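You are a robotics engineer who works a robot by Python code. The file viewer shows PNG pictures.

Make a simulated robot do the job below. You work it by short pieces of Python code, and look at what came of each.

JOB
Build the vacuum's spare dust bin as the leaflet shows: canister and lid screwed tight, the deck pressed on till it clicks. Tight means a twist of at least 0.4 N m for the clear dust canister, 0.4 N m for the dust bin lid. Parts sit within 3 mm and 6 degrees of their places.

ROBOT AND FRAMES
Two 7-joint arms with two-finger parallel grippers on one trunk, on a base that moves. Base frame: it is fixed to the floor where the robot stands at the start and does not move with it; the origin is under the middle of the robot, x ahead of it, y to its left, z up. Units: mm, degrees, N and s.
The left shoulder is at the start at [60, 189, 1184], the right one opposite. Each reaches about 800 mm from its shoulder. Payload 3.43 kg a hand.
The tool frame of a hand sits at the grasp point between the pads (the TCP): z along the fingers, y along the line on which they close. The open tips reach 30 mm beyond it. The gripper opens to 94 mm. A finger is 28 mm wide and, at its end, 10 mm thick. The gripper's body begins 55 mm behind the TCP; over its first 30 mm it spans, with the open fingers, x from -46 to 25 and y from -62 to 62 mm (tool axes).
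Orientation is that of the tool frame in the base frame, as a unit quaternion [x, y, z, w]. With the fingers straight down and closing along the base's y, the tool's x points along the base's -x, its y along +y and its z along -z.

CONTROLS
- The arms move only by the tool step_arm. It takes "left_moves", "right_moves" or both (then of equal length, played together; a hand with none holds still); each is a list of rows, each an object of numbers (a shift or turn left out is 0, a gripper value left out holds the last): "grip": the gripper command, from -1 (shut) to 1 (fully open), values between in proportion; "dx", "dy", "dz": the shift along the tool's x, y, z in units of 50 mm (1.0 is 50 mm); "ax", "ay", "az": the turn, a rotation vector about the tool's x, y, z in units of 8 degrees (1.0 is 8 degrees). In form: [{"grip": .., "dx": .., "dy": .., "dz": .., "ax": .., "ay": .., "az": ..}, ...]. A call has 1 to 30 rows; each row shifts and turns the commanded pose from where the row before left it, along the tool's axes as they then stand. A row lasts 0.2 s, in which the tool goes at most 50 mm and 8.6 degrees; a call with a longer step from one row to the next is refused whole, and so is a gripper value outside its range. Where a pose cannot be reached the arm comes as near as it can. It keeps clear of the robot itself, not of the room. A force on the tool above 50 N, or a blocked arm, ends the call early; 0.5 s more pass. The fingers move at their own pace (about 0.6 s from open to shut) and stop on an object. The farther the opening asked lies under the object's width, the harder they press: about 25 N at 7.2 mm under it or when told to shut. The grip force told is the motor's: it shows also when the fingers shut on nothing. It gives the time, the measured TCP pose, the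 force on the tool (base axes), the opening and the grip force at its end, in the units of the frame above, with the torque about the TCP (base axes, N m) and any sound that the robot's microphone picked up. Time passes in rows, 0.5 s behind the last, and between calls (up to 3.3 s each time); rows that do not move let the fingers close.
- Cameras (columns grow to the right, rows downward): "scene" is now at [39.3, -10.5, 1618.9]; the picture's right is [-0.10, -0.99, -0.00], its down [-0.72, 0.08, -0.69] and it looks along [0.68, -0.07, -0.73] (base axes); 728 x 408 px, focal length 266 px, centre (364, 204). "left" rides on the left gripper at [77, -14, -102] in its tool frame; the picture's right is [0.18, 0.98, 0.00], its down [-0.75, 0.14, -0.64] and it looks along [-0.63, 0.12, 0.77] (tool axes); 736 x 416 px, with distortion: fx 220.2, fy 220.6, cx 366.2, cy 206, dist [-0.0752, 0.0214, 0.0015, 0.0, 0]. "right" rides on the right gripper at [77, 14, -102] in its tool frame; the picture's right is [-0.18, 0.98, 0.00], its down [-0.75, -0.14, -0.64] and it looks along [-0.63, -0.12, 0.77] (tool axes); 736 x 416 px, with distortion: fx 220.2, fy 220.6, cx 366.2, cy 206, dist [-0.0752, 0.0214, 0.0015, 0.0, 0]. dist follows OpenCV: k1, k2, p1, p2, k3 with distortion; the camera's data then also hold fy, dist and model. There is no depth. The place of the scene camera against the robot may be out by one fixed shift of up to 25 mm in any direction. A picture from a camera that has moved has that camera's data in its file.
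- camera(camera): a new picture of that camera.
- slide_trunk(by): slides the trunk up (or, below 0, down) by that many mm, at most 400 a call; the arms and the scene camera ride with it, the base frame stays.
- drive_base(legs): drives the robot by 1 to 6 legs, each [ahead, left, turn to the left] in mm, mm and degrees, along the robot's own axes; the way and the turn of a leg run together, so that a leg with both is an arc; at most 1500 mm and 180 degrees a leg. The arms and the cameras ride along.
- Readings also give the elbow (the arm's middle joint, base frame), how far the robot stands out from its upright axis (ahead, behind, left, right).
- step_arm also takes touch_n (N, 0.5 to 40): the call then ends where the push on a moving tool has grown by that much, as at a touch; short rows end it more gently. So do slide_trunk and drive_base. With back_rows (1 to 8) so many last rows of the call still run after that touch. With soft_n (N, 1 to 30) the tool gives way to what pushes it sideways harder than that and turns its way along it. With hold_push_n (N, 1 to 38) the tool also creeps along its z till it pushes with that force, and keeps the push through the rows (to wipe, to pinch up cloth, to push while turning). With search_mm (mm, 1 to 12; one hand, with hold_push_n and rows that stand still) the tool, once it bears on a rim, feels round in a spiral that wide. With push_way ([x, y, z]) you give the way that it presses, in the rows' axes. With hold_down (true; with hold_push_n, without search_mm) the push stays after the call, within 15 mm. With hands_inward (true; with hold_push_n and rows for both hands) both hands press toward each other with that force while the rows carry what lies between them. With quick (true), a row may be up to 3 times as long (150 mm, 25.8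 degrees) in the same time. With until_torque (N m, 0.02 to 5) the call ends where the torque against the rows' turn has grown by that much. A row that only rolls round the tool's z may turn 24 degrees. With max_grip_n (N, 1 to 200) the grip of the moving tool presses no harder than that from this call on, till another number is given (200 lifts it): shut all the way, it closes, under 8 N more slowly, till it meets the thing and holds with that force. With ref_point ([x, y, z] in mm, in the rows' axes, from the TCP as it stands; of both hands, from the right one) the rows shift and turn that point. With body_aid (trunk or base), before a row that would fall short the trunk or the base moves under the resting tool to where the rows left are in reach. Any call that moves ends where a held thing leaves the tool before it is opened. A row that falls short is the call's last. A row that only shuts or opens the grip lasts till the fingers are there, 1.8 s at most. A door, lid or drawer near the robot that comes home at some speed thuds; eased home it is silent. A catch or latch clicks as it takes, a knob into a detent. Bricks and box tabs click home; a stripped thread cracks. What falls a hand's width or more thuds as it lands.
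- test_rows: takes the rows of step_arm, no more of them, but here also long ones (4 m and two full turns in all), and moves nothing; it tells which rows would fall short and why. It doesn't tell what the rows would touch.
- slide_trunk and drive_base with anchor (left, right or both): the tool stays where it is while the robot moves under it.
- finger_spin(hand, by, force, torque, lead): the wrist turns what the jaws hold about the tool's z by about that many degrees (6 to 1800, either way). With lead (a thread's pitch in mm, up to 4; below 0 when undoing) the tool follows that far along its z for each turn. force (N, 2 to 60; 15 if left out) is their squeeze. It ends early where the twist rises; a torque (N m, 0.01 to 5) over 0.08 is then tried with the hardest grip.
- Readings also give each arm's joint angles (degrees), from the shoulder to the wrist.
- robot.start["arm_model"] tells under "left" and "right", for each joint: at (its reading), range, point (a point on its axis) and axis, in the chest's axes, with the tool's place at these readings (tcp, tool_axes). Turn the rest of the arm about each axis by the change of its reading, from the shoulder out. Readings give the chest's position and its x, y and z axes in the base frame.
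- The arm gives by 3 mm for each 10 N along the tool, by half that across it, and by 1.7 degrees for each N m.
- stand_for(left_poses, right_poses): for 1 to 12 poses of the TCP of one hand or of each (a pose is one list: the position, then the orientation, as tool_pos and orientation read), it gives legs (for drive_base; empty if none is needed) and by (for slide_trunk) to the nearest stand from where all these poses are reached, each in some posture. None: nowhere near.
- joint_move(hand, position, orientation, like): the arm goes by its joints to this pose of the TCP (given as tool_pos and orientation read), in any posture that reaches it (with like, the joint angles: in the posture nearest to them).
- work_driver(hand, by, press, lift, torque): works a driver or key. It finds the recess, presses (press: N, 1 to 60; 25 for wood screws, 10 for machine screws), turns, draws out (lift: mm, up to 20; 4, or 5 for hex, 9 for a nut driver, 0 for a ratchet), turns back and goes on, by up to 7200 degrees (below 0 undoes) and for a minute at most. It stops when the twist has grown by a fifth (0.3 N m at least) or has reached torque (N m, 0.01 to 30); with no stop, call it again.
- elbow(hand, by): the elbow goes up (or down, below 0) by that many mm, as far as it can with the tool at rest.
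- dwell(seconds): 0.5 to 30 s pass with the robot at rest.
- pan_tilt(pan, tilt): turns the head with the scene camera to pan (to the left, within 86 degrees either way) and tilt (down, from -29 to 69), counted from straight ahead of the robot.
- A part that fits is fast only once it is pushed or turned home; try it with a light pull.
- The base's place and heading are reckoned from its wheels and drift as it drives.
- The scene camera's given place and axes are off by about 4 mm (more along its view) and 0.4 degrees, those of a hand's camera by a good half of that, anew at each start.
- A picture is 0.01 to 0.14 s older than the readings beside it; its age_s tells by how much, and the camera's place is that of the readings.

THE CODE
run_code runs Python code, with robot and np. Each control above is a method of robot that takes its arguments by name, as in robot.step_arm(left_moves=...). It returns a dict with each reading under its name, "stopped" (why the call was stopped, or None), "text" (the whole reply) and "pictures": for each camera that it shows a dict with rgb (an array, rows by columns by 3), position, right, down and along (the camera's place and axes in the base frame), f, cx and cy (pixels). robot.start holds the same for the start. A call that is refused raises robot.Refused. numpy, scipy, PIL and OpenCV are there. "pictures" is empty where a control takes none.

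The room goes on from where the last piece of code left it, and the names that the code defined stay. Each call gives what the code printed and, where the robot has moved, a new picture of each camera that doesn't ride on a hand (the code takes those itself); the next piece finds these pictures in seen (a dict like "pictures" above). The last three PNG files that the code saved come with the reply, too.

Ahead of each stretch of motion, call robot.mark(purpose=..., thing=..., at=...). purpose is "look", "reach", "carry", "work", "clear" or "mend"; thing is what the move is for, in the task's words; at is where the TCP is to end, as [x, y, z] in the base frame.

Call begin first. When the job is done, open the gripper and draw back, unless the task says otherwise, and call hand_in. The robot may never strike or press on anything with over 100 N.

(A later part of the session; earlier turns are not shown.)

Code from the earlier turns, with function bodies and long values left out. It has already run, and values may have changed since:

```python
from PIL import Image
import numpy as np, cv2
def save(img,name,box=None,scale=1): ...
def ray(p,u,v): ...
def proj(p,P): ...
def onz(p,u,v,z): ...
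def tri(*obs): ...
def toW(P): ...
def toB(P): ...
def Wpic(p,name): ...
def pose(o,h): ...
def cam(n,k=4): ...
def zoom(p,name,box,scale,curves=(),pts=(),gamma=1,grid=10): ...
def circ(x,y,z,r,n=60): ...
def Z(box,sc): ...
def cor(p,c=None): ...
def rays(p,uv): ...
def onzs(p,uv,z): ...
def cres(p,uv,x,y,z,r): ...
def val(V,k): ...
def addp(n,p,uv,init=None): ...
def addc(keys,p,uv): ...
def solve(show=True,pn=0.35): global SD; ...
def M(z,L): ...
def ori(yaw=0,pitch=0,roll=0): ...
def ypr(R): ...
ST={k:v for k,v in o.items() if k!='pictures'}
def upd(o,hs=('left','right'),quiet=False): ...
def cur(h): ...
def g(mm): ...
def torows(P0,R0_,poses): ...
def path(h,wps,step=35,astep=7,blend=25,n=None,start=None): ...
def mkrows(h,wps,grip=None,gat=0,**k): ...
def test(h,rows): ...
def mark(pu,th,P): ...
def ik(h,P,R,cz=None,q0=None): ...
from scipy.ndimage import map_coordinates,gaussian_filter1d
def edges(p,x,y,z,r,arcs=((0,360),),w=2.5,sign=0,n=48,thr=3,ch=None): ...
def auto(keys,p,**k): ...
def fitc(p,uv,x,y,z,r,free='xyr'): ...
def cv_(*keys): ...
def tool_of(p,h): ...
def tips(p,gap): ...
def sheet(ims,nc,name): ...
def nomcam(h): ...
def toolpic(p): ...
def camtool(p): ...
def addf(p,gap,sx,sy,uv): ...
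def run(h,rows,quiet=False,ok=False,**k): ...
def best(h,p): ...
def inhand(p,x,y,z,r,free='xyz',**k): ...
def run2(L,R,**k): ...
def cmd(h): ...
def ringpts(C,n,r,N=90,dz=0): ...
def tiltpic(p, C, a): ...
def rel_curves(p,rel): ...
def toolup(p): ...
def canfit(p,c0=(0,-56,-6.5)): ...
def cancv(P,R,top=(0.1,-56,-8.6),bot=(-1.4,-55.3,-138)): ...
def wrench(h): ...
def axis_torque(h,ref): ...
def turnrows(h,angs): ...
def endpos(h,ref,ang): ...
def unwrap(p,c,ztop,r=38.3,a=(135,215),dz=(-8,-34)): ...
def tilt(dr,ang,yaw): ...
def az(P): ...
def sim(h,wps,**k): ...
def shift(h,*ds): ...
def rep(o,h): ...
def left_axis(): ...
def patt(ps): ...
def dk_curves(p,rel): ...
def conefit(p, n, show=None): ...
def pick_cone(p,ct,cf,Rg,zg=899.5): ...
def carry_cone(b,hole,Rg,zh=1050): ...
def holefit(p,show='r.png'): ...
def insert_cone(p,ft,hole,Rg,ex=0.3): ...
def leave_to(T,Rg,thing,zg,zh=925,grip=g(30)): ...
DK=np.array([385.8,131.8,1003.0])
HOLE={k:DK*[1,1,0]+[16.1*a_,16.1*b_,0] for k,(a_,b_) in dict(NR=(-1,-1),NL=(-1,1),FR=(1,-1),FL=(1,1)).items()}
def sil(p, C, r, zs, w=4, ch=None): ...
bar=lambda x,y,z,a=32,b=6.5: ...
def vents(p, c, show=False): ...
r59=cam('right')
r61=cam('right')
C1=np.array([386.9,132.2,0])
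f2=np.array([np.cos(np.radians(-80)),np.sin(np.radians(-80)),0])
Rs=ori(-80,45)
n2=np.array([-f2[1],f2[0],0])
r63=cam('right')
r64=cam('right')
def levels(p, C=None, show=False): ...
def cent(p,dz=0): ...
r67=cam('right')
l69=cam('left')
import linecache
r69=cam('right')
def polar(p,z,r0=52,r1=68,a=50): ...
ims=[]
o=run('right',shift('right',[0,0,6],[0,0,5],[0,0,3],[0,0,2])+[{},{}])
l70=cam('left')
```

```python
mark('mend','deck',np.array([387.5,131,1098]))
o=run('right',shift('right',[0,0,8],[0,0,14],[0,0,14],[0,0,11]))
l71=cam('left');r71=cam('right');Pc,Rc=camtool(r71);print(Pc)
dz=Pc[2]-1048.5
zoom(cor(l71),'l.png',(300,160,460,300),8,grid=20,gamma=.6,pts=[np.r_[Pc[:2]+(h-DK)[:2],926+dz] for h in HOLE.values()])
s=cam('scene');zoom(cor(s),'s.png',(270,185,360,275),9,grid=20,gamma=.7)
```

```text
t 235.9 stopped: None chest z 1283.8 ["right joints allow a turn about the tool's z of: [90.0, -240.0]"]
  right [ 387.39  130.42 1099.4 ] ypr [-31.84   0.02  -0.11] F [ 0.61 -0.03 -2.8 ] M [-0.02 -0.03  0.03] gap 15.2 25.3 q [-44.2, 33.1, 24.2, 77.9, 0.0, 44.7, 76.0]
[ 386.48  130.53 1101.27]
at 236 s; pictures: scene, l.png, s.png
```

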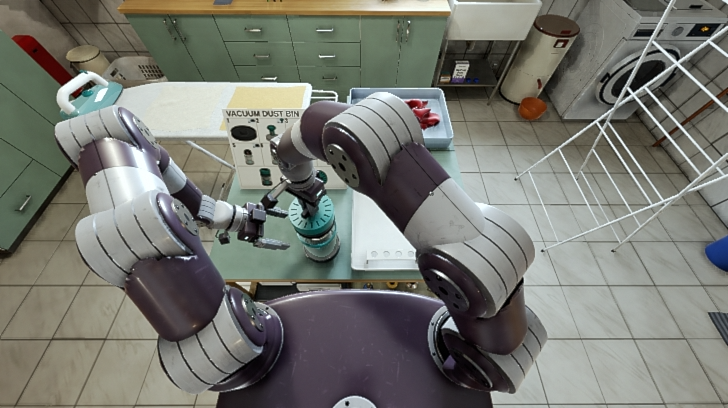

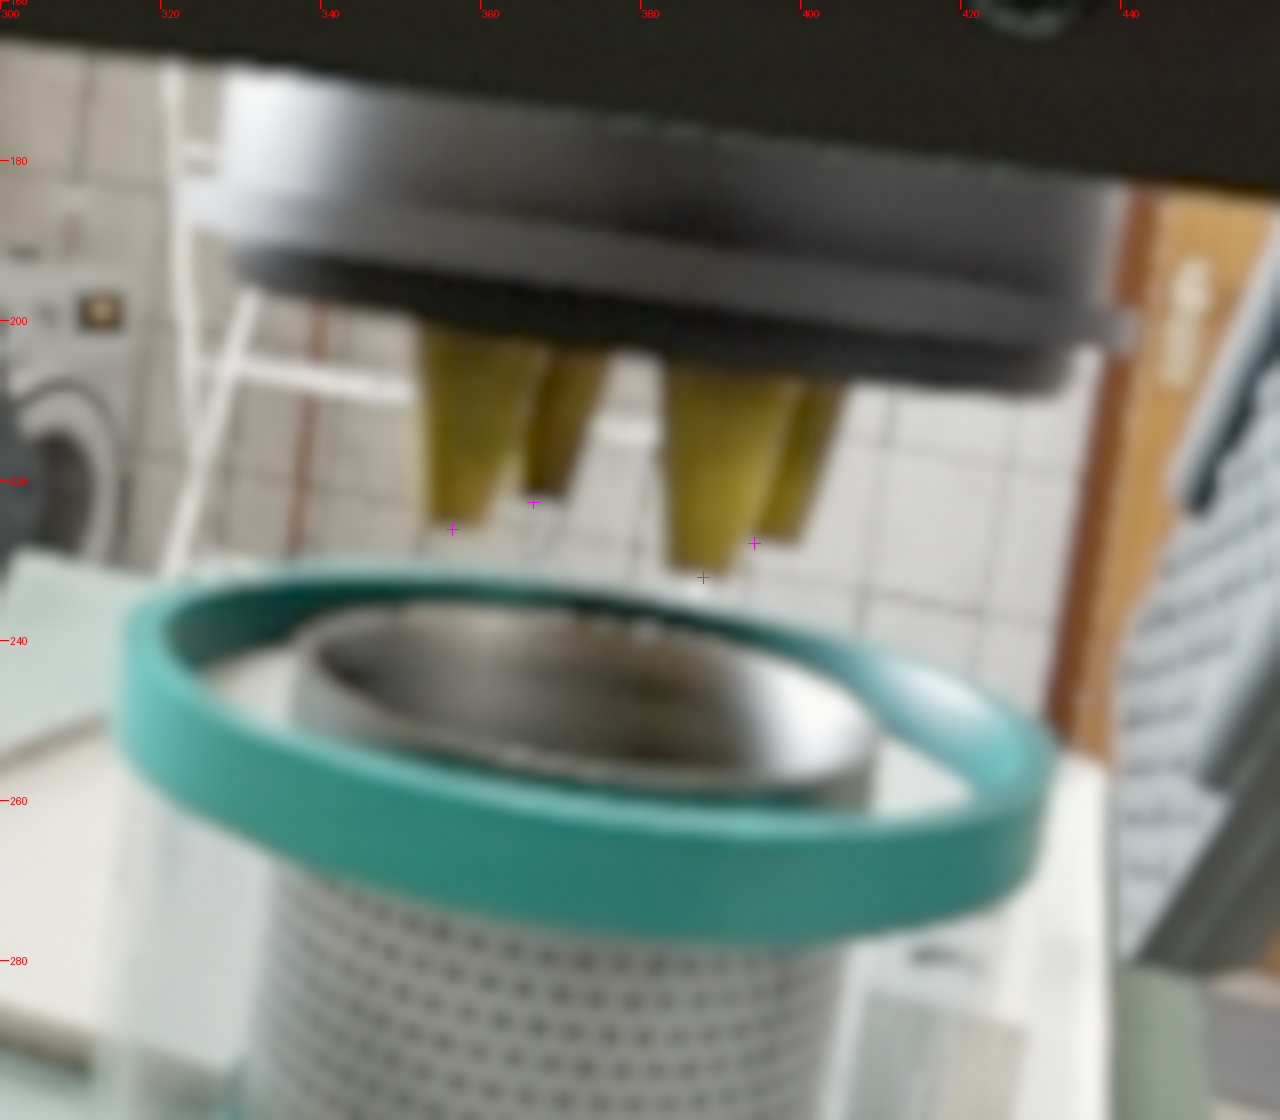

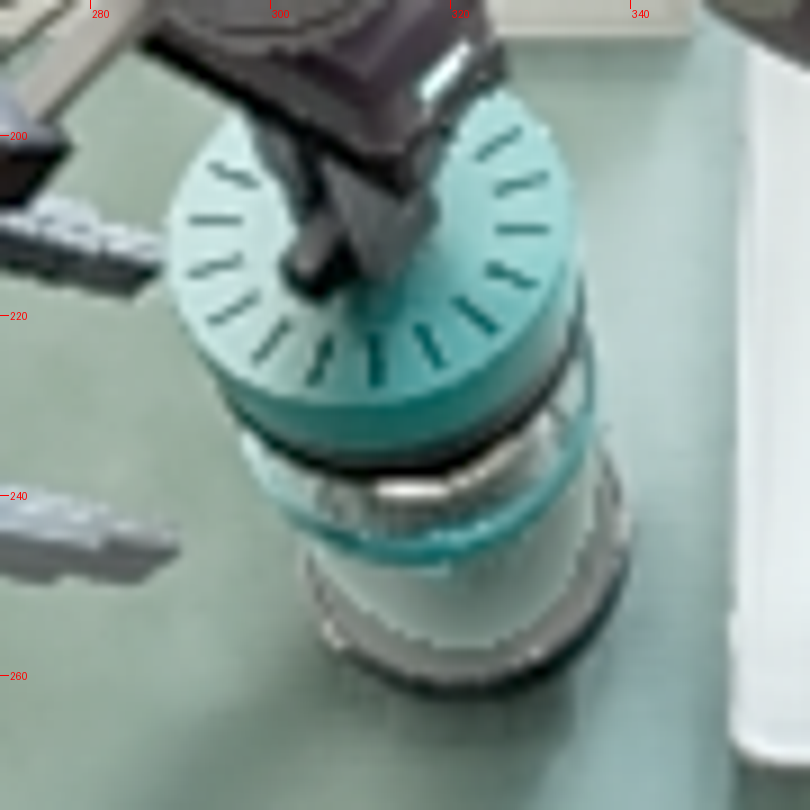

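```python
P,R=best('right',r71);T=(P+[.7,-.2,0])*[1,1,0];Rg=ori(-28.3,0)
mark('mend','deck',T+[0,0,1048])
zs=[1095,1090,1085,1080,1075,1070,1065,1060,1056,1053,1051,1049,1047,1045.5,1044,1042.5]
o=run('right',torows(P,R,[(T+[0,0,z_],Rg) for z_ in zs]),touch_n=10)
print(o['text'][-120:])
l72=cam('left');levels(l72);cent(l72)
zoom(cor(l72),'l.png',(305,165,455,285),7,grid=20,gamma=.7)
```

```text
t 239.5 stopped: stopped in row 15 (right hand): the force on the tool changed by as much as was asked; the commanded pose now lies on the row's line, as far along as the tool got chest z 1283.7 ["right joints allow a turn about the tool's z of: [100.0, -240.0]", "stopped in row 15 (right hand): the force on the tool changed by as much as was asked; the commanded pose now lies on the row's line, as far along as the tool got"]
  right [ 387.81  130.95 1047.5 ] ypr [-28.36   0.02  -0.11] F [-0.6  -0.89 -3.  ] M [-0.02 -0.01  0.01] gap 15.2 24.8 q [-44.2, 38.7, 26.5, 75.8, -0.1, 38.9, 72.6]
on the tool changed by as much as was asked; the commanded pose now lies on the row's line, as far along as the tool got
centre [387.57 128.65] [ -0.25  59.55 -75.31]
[[989.9  960.85 949.1   40.8 ]
 [989.8  961.   948.55  41.25]
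 [990.05 960.75 949.1   40.95]]
ring [ -0.25  59.55 -75.31] lid [ -0.    60.8  -75.31] lid-ring 0.25
at 240 s; pictures: scene, l.png
```

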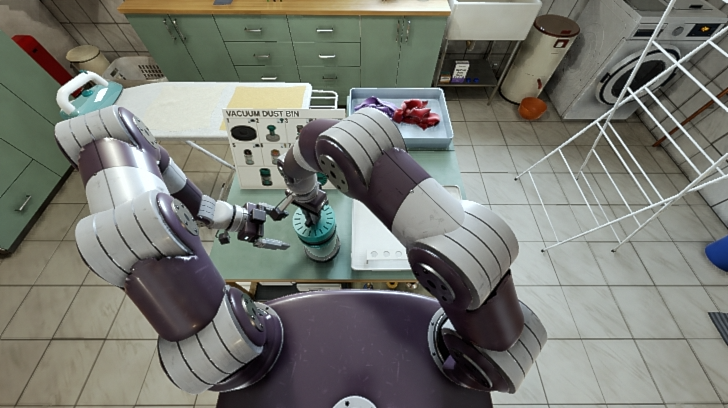

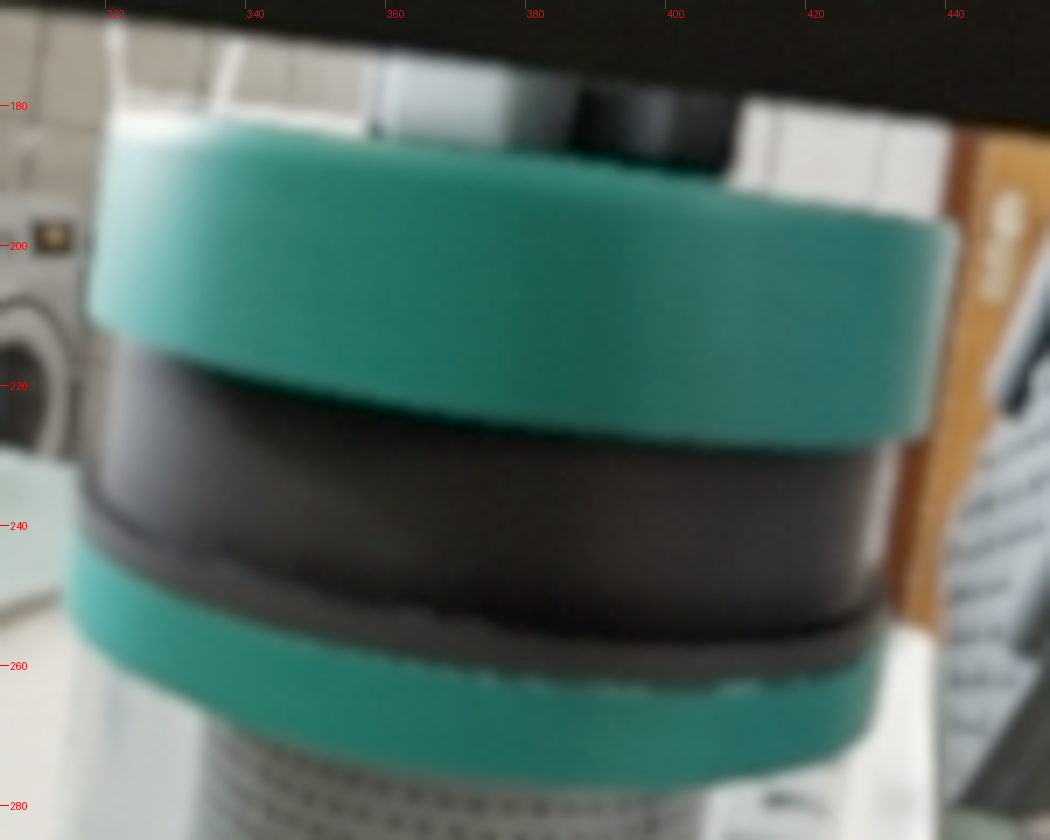

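```python
o=run('right',[{'dz':.06},{'dz':.06},{'dz':.04},{},{}]);print(o['text'][-120:],o.get('right_mean force'))
l73=cam('left');levels(l73);cent(l73)
```

```text
t 240.6 stopped: None chest z 1283.5 ["right joints allow a turn about the tool's z of: [100.0, -240.0]"]
  right [ 387.81  130.95 1047.3 ] ypr [-28.36  -0.     0.  ] F [-0.42 -1.03 16.5 ] M [-0.07  0.12  0.04] gap 15.2 24.8 q [-44.0, 39.2, 26.3, 75.4, 0.1, 39.1, 72.3]
1283.5]
chest axes: [[0.978, 0.2084, -0.0002], [-0.2084, 0.978, -0.001], [0.0, 0.0011, 1.0]]
head pan, tilt: [0.1, 58.1] [-1.03, -1.57, 16.41]
centre [387.38 130.96] [  0.15  60.15 -75.23]
[[988.6  959.7  948.05  40.55]
 [988.45 959.9  947.35  41.1 ]
 [988.75 959.65 948.3   40.45]]
ring [  0.15  60.15 -75.23] lid [  0.45  61.05 -75.23] lid-ring 0.3
at 241 s; pictures: scene
```

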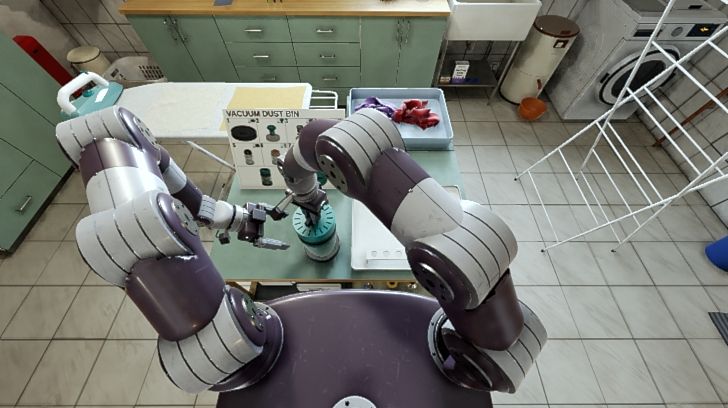

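```python
def cam(n,k=4):
    os_=[robot.camera(camera=n) for i in range(k)]
    for x in os_:
        for l in x['text'].split('\n'):
            if 'heard' in l: print('(camera reply)',l)
    p=dict(os_[-1]['pictures'][n]);p['rgb']=np.mean([o['pictures'][n]['rgb'].astype(float) for o in os_[min(1,k-1):]],0).round().astype(np.uint8)
    q=Wpic(p,n);q['o']={k:v for k,v in os_[-1].items() if k!='pictures'}
    return q
mark('work','deck',np.array([387.5,131,1051]))
o=run('right',shift('right',[0,0,5],[0,0,4],[0,0,2.5])+[{},{},{}]);print(o.get('right_mean force'))
l74=cam('left');levels(l74)
sheet([zoom(cor(x),None,(295,165,455,415),4,grid=20,gamma=.7) for x in (l73,l74)],2,'l.png')
```

```text
t 241.9 stopped: None chest z 1284.7 ["right joints allow a turn about the tool's z of: [100.0, -240.0]"]
  right [ 388.62  129.96 1050.9 ] ypr [-28.36  -0.11  -0.02] F [-0.64  0.85 -3.4 ] M [0.01 0.02 0.  ] gap 15.2 25.3 q [-44.1, 38.4, 26.4, 76.0, 0.0, 39.3, 72.5]
[-0.49, 0.05, -2.99]
centre [387.47 128.03] [ -0.5   59.4  -75.36]
[[992.9  962.05 949.3   43.6 ]
 [992.9  961.45 948.75  44.15]
 [992.95 961.25 949.3   43.65]]
at 242 s; pictures: scene, l.png
```

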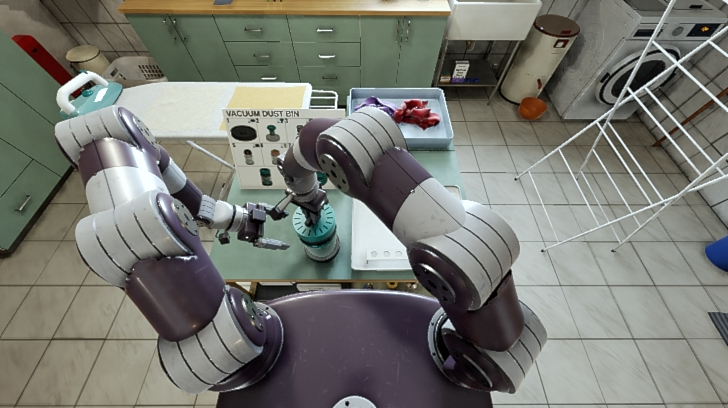

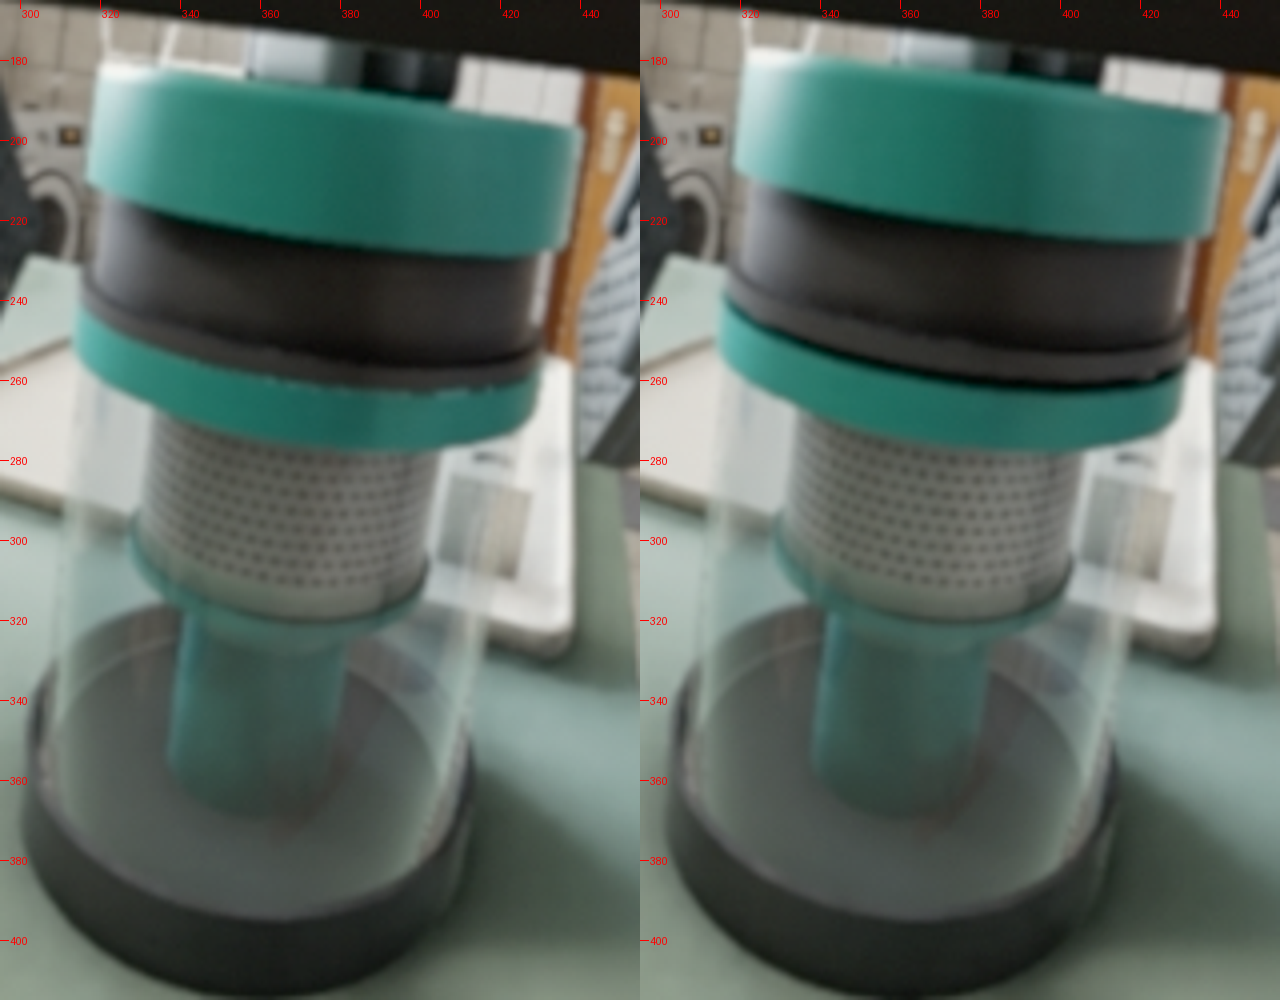

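```python
C2=np.array([387.3,130.8,0])
mark('mend','deck',C2-61*f2+[0,0,982])
Pc,Rc=camtool(l74);P,R=best('left',l74)
sd=sil(l74,C2,59.7,np.arange(951,958,1.),ch=(1,-1,0));print(sd,Pc,P)
T=C2+n2*(sd[0]-.3+(P-Pc)@n2)-61*f2
Lr=torows(P,R,[(P+(T+[0,0,987]-P)*np.array([u,u,min(1,u*1.3)]),Rs) for u in (.15,.42,.68,.87,1)])
Rr=shift('right',[0,0,-1.5],[0,0,-1.5],[0,0,-1.5],[0,0,-1.5],[0,0,-1.5])
o=run2(Lr,Rr)
l75=cam('left');zoom(cor(l75),'l.png',(270,160,480,310),6,grid=20,gamma=.6)
```

```text
[ -0.55  59.85 -75.35] [366.02 233.27 997.99] [366.57 233.34 997.94]
t 243.2 stopped: None chest z 1283.2 ["left joints allow a turn about the tool's z of: [200.0, -170.0]", "right joints allow a turn about the tool's z of: [100.0, -240.0]"]
  left [375.47 191.55 985.6 ] ypr [-79.61  44.85  -0.26] F [ 0.32  0.55 -0.1 ] M [ 0.03 -0.03  0.04] gap 94.0 0.0 q [26.3, 48.0, 25.6, 104.5, -107.9, -45.4, 2.6]
  right [ 388.43  130.   1048.3 ] ypr [-28.36  -0.     0.  ] F [-0.62 -0.99  5.8 ] M [-0.02  0.08 -0.02] gap 15.2 24.7 q [-44.2, 38.9, 26.5, 75.6, 0.0, 38.9, 72.5]
at 243 s; pictures: scene, l.png
```

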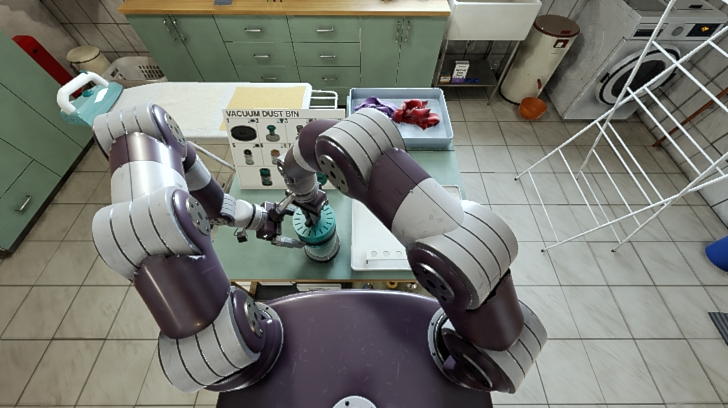

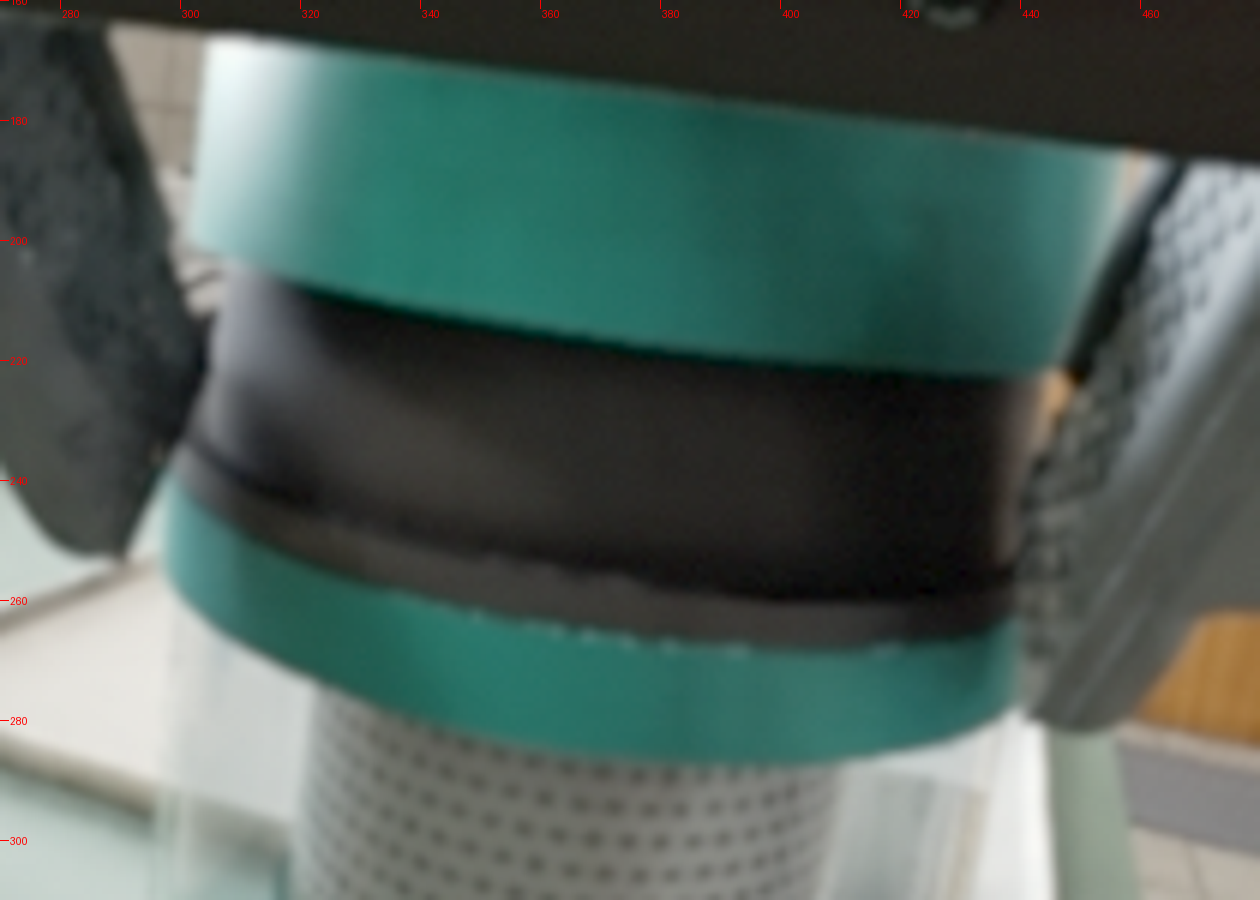

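```python
o=run('left',shift('left',1.2*f2+[0,0,-1.5],[0,0,-2],[0,0,-2],[0,0,-2],[0,0,-1.5])+[{},{}]);print(wrench('right'),o.get('left_mean force'))
l76=cam('left');zoom(cor(l76),'l.png',(270,160,480,310),6,grid=20,gamma=.6)
```

```text
t 244.7 stopped: None chest z 1283.2 ["left joints allow a turn about the tool's z of: [200.0, -170.0]", 'heard: snap']
  left [376.68 191.5  982.4 ] ypr [-79.93  45.66   0.25] F [-0.28  2.51 14.1 ] M [-0.33 -0.15  0.04] gap 94.0 0.4 q [26.5, 49.2, 25.9, 103.4, -107.5, -46.0, 1.7]
(array([ 0.8, -1.5,  7.4]), array([-0.04,  0.08,  0.01])) [-1.01, 2.46, 14.78]
at 245 s; pictures: scene, l.png
```

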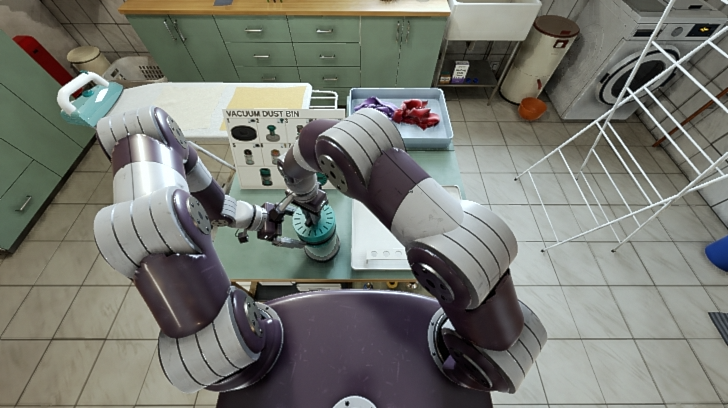

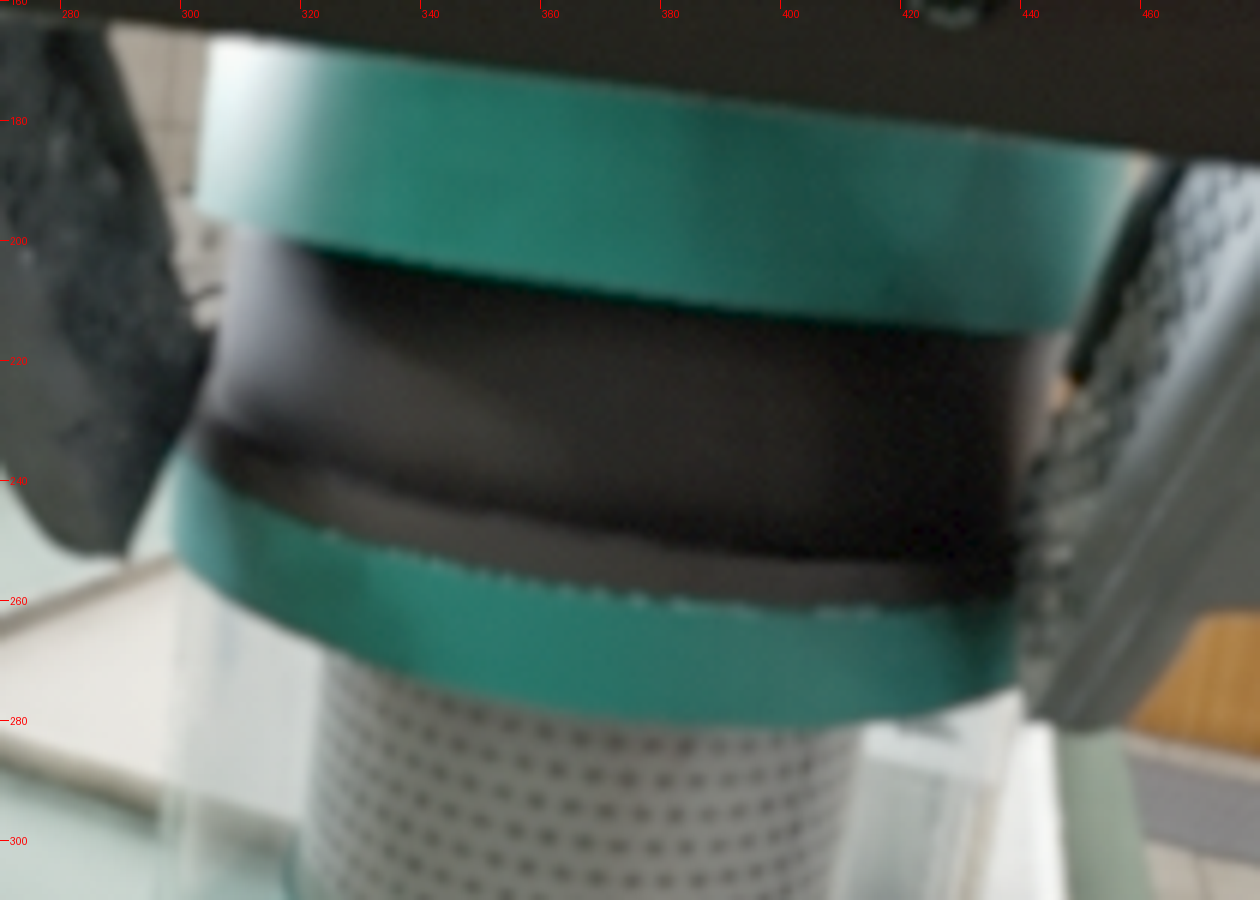

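```python
mark('work','dust bin lid',np.array([387.5,131,1047]))
rows=[{'az':a_/8} for a_ in [2]+[4]*23]
t_=test('right',rows);assert t_.startswith('every')
o=run('right',rows,hold_push_n=6,until_torque=.33)
print('left',wrench('left'),ST['left_finger_gap'],ST['left_grasp_force'])
l77=cam('left');r77=cam('right')
sheet([zoom(cor(x),None,(285,160,465,310),5,grid=20,gamma=.6) for x in (l76,l77)],2,'l.png');levels(l76);levels(l77)
```

```text
TEST every row is in reach
t 250.0 stopped: None chest z 1284.0 ["right joints allow a turn about the tool's z of: [0.0, -330.0]"]
  right [ 387.22  129.64 1045.5 ] ypr [-122.39    0.09   -0.07] F [ 2.29 -0.28  3.  ] M [ 0.03 -0.02  0.05] gap 15.2 24.5 q [-44.1, 38.8, 26.7, 75.7, 0.0, 38.7, 166.5]
left (array([-1.97,  2.77, 14.  ]), array([-0.29, -0.11, -0.01])) 94.0 0.2
centre [389.43 126.73] [  1.    58.6  -74.71]
[[989.2  959.4  947.3   41.9 ]
 [989.   958.9  946.    43.  ]
 [988.9  957.55 945.65  43.25]]
centre [385.22 132.68] [ -1.5  60.8 -74.8]
[[988.65 961.25 949.75  38.9 ]
 [988.6  961.2  949.    39.6 ]
 [988.95 960.4  950.05  38.9 ]]
at 250 s; pictures: scene, l.png
```

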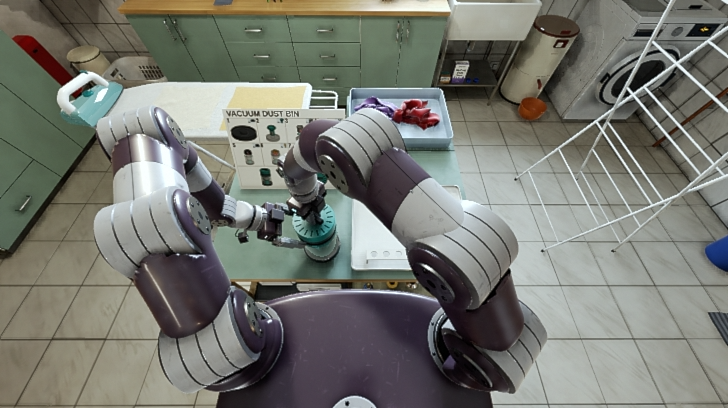

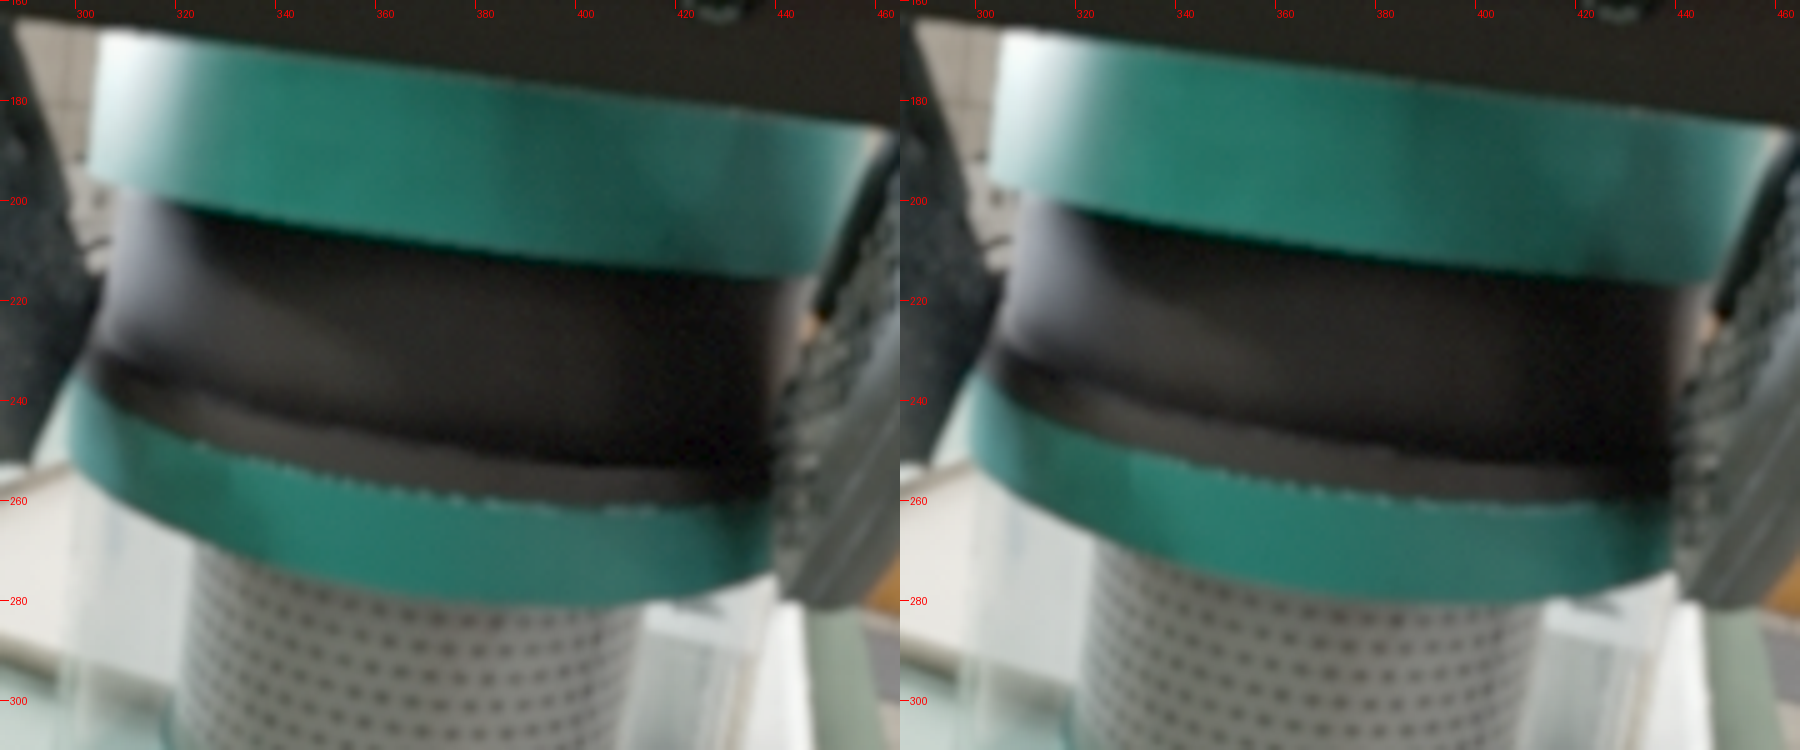

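```python
mark('reach','dust bin lid',np.array([387.5,131,1047]))
Rr=[{'az':-a_/8} for a_ in (13,22,22,22,22,22,22,22,13)]
t_=test('right',[{'dz':-3.6/50},{'grip':g(78)}]+Rr);assert t_.startswith('every')
run('right',[{'dz':-2.6/50},{'grip':g(78)},{'dz':-1.2/50}]+Rr,ok=False)
r78=cam('right');Pc,Rc=camtool(r78);c=Pc+Rc@[0,0,31];v=vents(r78,c);e=Rc.T@(np.r_[v[0][:2],c[2]]-Pc);print(v,'lid in tool',e)
zoom(cor(r78),'r.png',(260,170,480,380),4,grid=20)
```

```text
TEST every row is in reach
t 253.2 stopped: None chest z 1284.0 ["right joints allow a turn about the tool's z of: [180.0, -150.0]"]
  right [ 387.34  129.72 1049.2 ] ypr [58.02  0.06 -0.32] F [ 0.8  -0.07  0.7 ] M [0.   0.   0.02] gap 77.9 0.1 q [-44.2, 38.4, 26.8, 76.1, -0.3, 38.5, -13.5]
(array([385.7 , 130.36,  46.15,  -1.98]), 14, 2.28) lid in tool [ 0.52  0.9  31.  ]
at 253 s; pictures: scene, r.png
```

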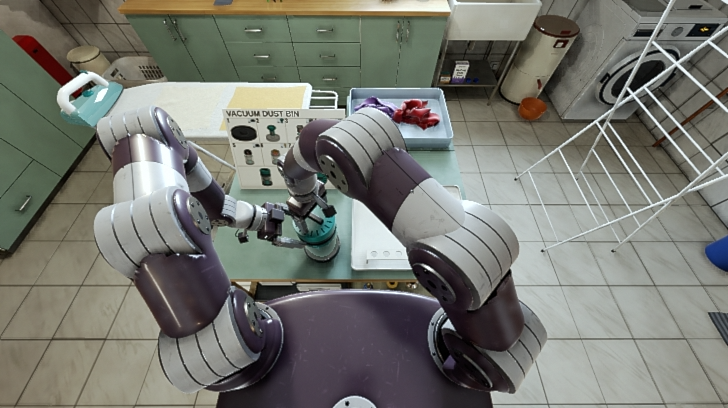

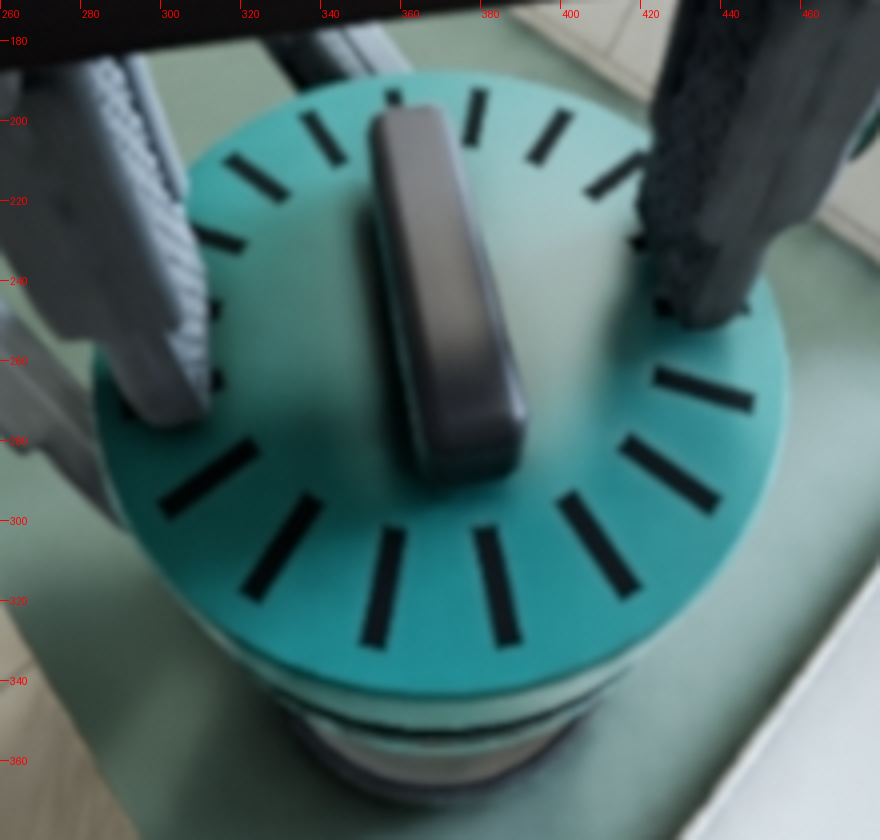

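```python
run('right',[{'grip':-1}])
mark('work','dust bin lid',np.array([387.3,130,1048]))
rows=[{'az':a_/8} for a_ in [2]+[3.5]*29]
o=run('right',rows,hold_push_n=6,until_torque=.36)
print('left',wrench('left'),ST['left_finger_gap'],ST['left_grasp_force'])
l79=cam('left');r79=cam('right')
sheet([zoom(cor(x),None,(285,160,465,330),5,grid=20,gamma=.6) for x in (l77,l79)],2,'l.png')
```

```text
t 254.1 stopped: None chest z 1284.0 ["right joints allow a turn about the tool's z of: [180.0, -150.0]"]
  right [ 386.59  130.49 1050.  ] ypr [57.77 -0.04 -0.25] F [ 1.08 -0.23  0.  ] M [-0.03  0.02  0.01] gap 15.6 24.9 q [-44.2, 38.5, 26.7, 75.9, -0.4, 38.8, -13.3]
t 255.8 stopped: stopped in row 5 (right hand): the torque grew by the amount asked; the commanded pose is now the measured one chest z 1283.0 ["right joints allow a turn about the tool's z of: [170.0, -170.0]", 'stopped in row 5 (right hand): the torque grew by the amount asked; the commanded pose is now the measured one']
  right [ 387.31  131.46 1050.  ] ypr [45.2  -0.06 -0.36] F [ 0.27 -1.59 -0.1 ] M [ 0.02 -0.04  0.03] gap 15.6 25.1 q [-44.2, 38.4, 26.6, 75.9, -0.5, 39.0, -0.7]
left (array([0.37, 1.25, 0.6 ]), array([-0.03, -0.03, -0.02])) 94.0 0.0
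at 256 s; pictures: scene, l.png
```

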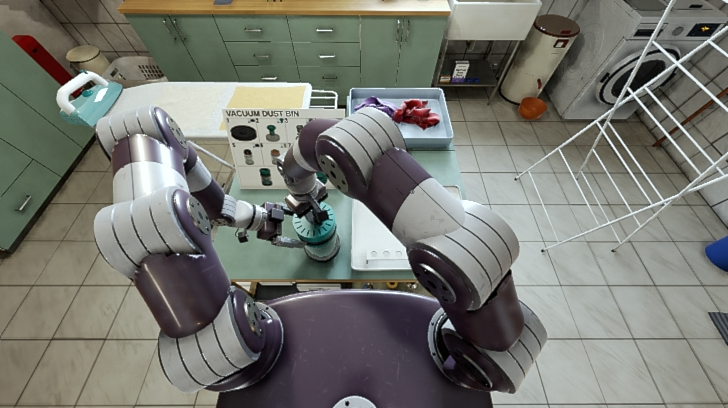

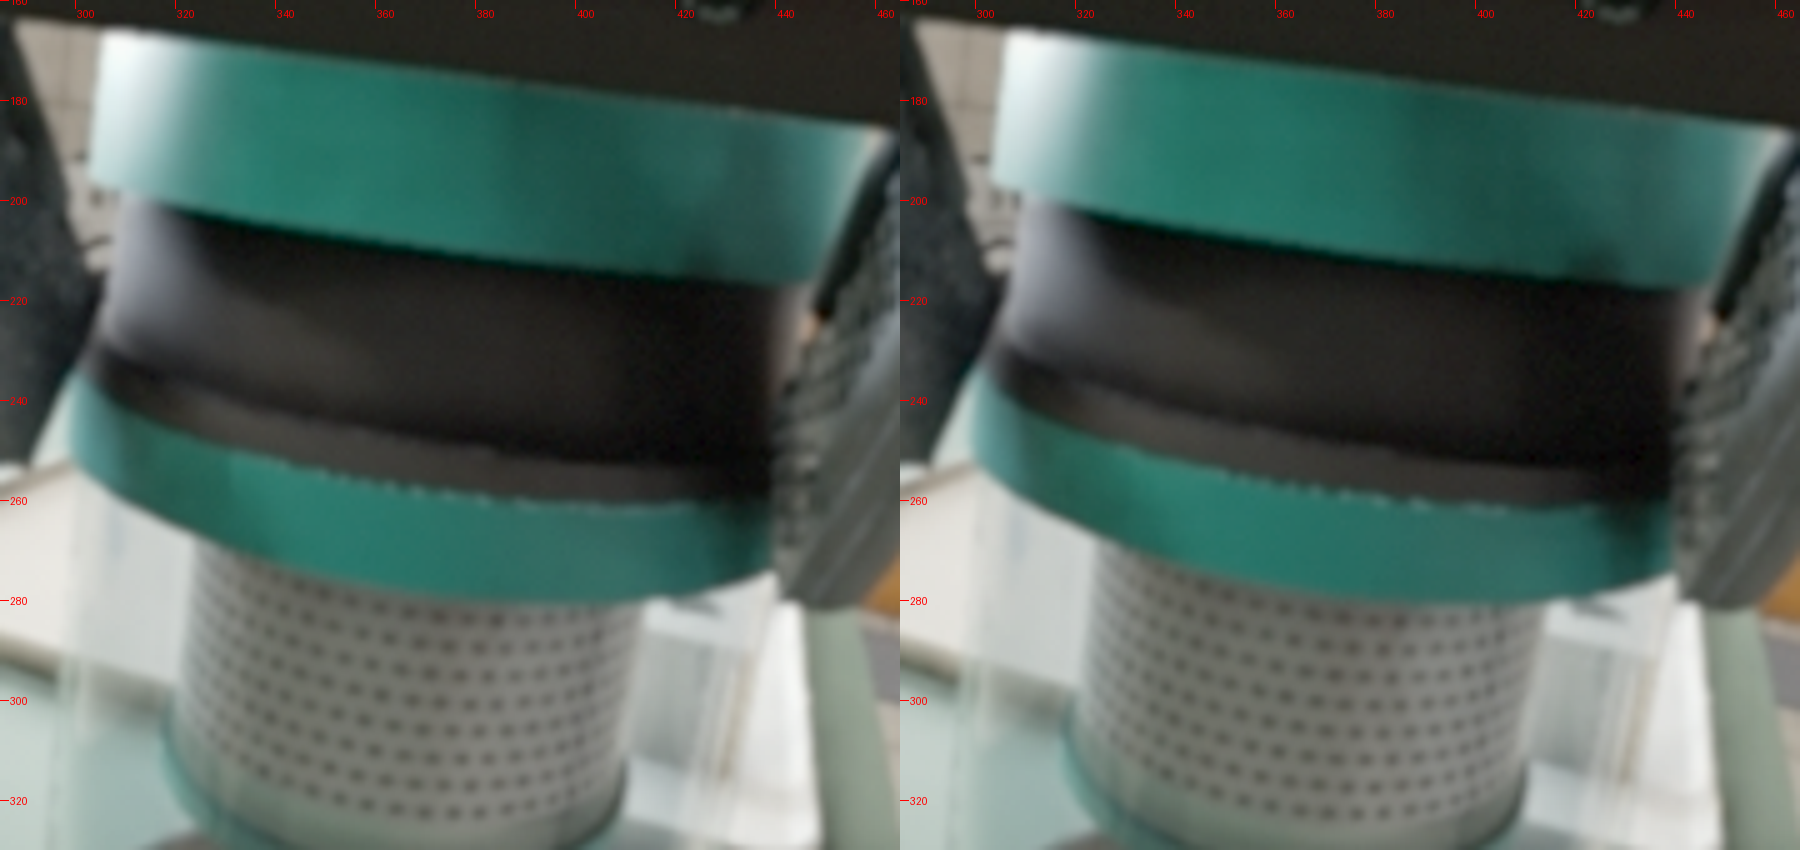

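```python
mark('work','deck',C2-61*f2+[0,0,982])
o=run('left',shift('left',[0,0,-2.5],[0,0,-2.5],[0,0,-2]));print('right',wrench('right'))
assert wrench('left')[0][2]>11
mark('work','dust bin lid',np.array([387.3,131,1049]))
o=run('right',[{'az':.5/8,'dz':.6/50}]*4,until_torque=.75)
print('left',wrench('left'))
r80=cam('right');l80=cam('left')
def lidyaw(x):
    Pc,Rc=camtool(x);v=vents(x,Pc+Rc@[0,0,32]);return v[0][3],round((v[0][3]-ypr(Rc)[0]+10)%20-10,2),v[2]
print(lidyaw(r79),lidyaw(r80),r80['o'].get('right_moment'),l80['o'].get('right_moment'))
```

```text
t 256.7 stopped: None chest z 1285.1 ["left joints allow a turn about the tool's z of: [200.0, -170.0]"]
  left [376.89 193.91 978.2 ] ypr [-80.06  46.42   0.07] F [-1.08  3.09 16.5 ] M [-0.39 -0.05 -0.01] gap 94.0 0.2 q [27.2, 50.3, 25.7, 102.5, -108.3, -46.9, 1.8]
right (array([ 0.94, -1.84,  0.8 ]), array([0.  , 0.  , 0.01]))
t 257.7 stopped: None chest z 1285.1 ["right joints allow a turn about the tool's z of: [170.0, -170.0]"]
  right [ 386.97  131.33 1049.9 ] ypr [44.43 -0.06 -0.36] F [ 0.97 -2.66  6.1 ] M [-0.05  0.05  0.43] gap 15.6 24.7 q [-44.2, 38.6, 26.6, 75.7, -0.5, 39.0, 0.2]
left (array([-0.31,  5.28, 13.1 ]), array([-0.37,  0.01, -0.09]))
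(np.float64(5.571599423124222), np.float64(0.3), 0.06) (np.float64(4.773594996717777), np.float64(0.39), 0.07) None None
at 258 s; pictures: scene
```

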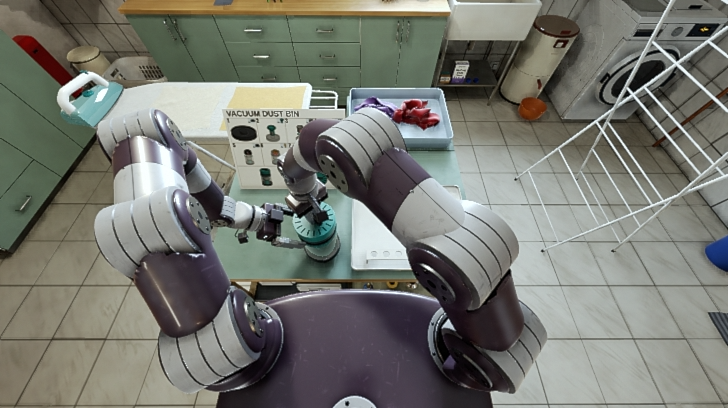

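```python
o=run('right',[{'az':.45/8,'dz':.3/50}]*3,until_torque=.4)
print('left',wrench('left'))
r81=cam('right');l81=cam('left');print(lidyaw(r81))
sheet([zoom(cor(x),None,(285,160,465,330),5,grid=20,gamma=.6) for x in (l80,l81)],2,'l.png')
```

```text
t 258.6 stopped: None chest z 1285.1 ["right joints allow a turn about the tool's z of: [170.0, -170.0]"]
  right [ 386.87  131.35 1049.9 ] ypr [42.89  0.04 -0.41] F [-0.2 -1.9  9.5] M [-0.02  0.06  0.49] gap 15.6 25.0 q [-44.2, 38.7, 26.6, 75.6, -0.6, 39.0, 1.7]
left (array([ 0.71,  5.27, 14.3 ]), array([-0.39,  0.05, -0.08]))
(np.float64(3.511993068029341), np.float64(0.51), 0.06)
at 259 s; pictures: scene, l.png
```

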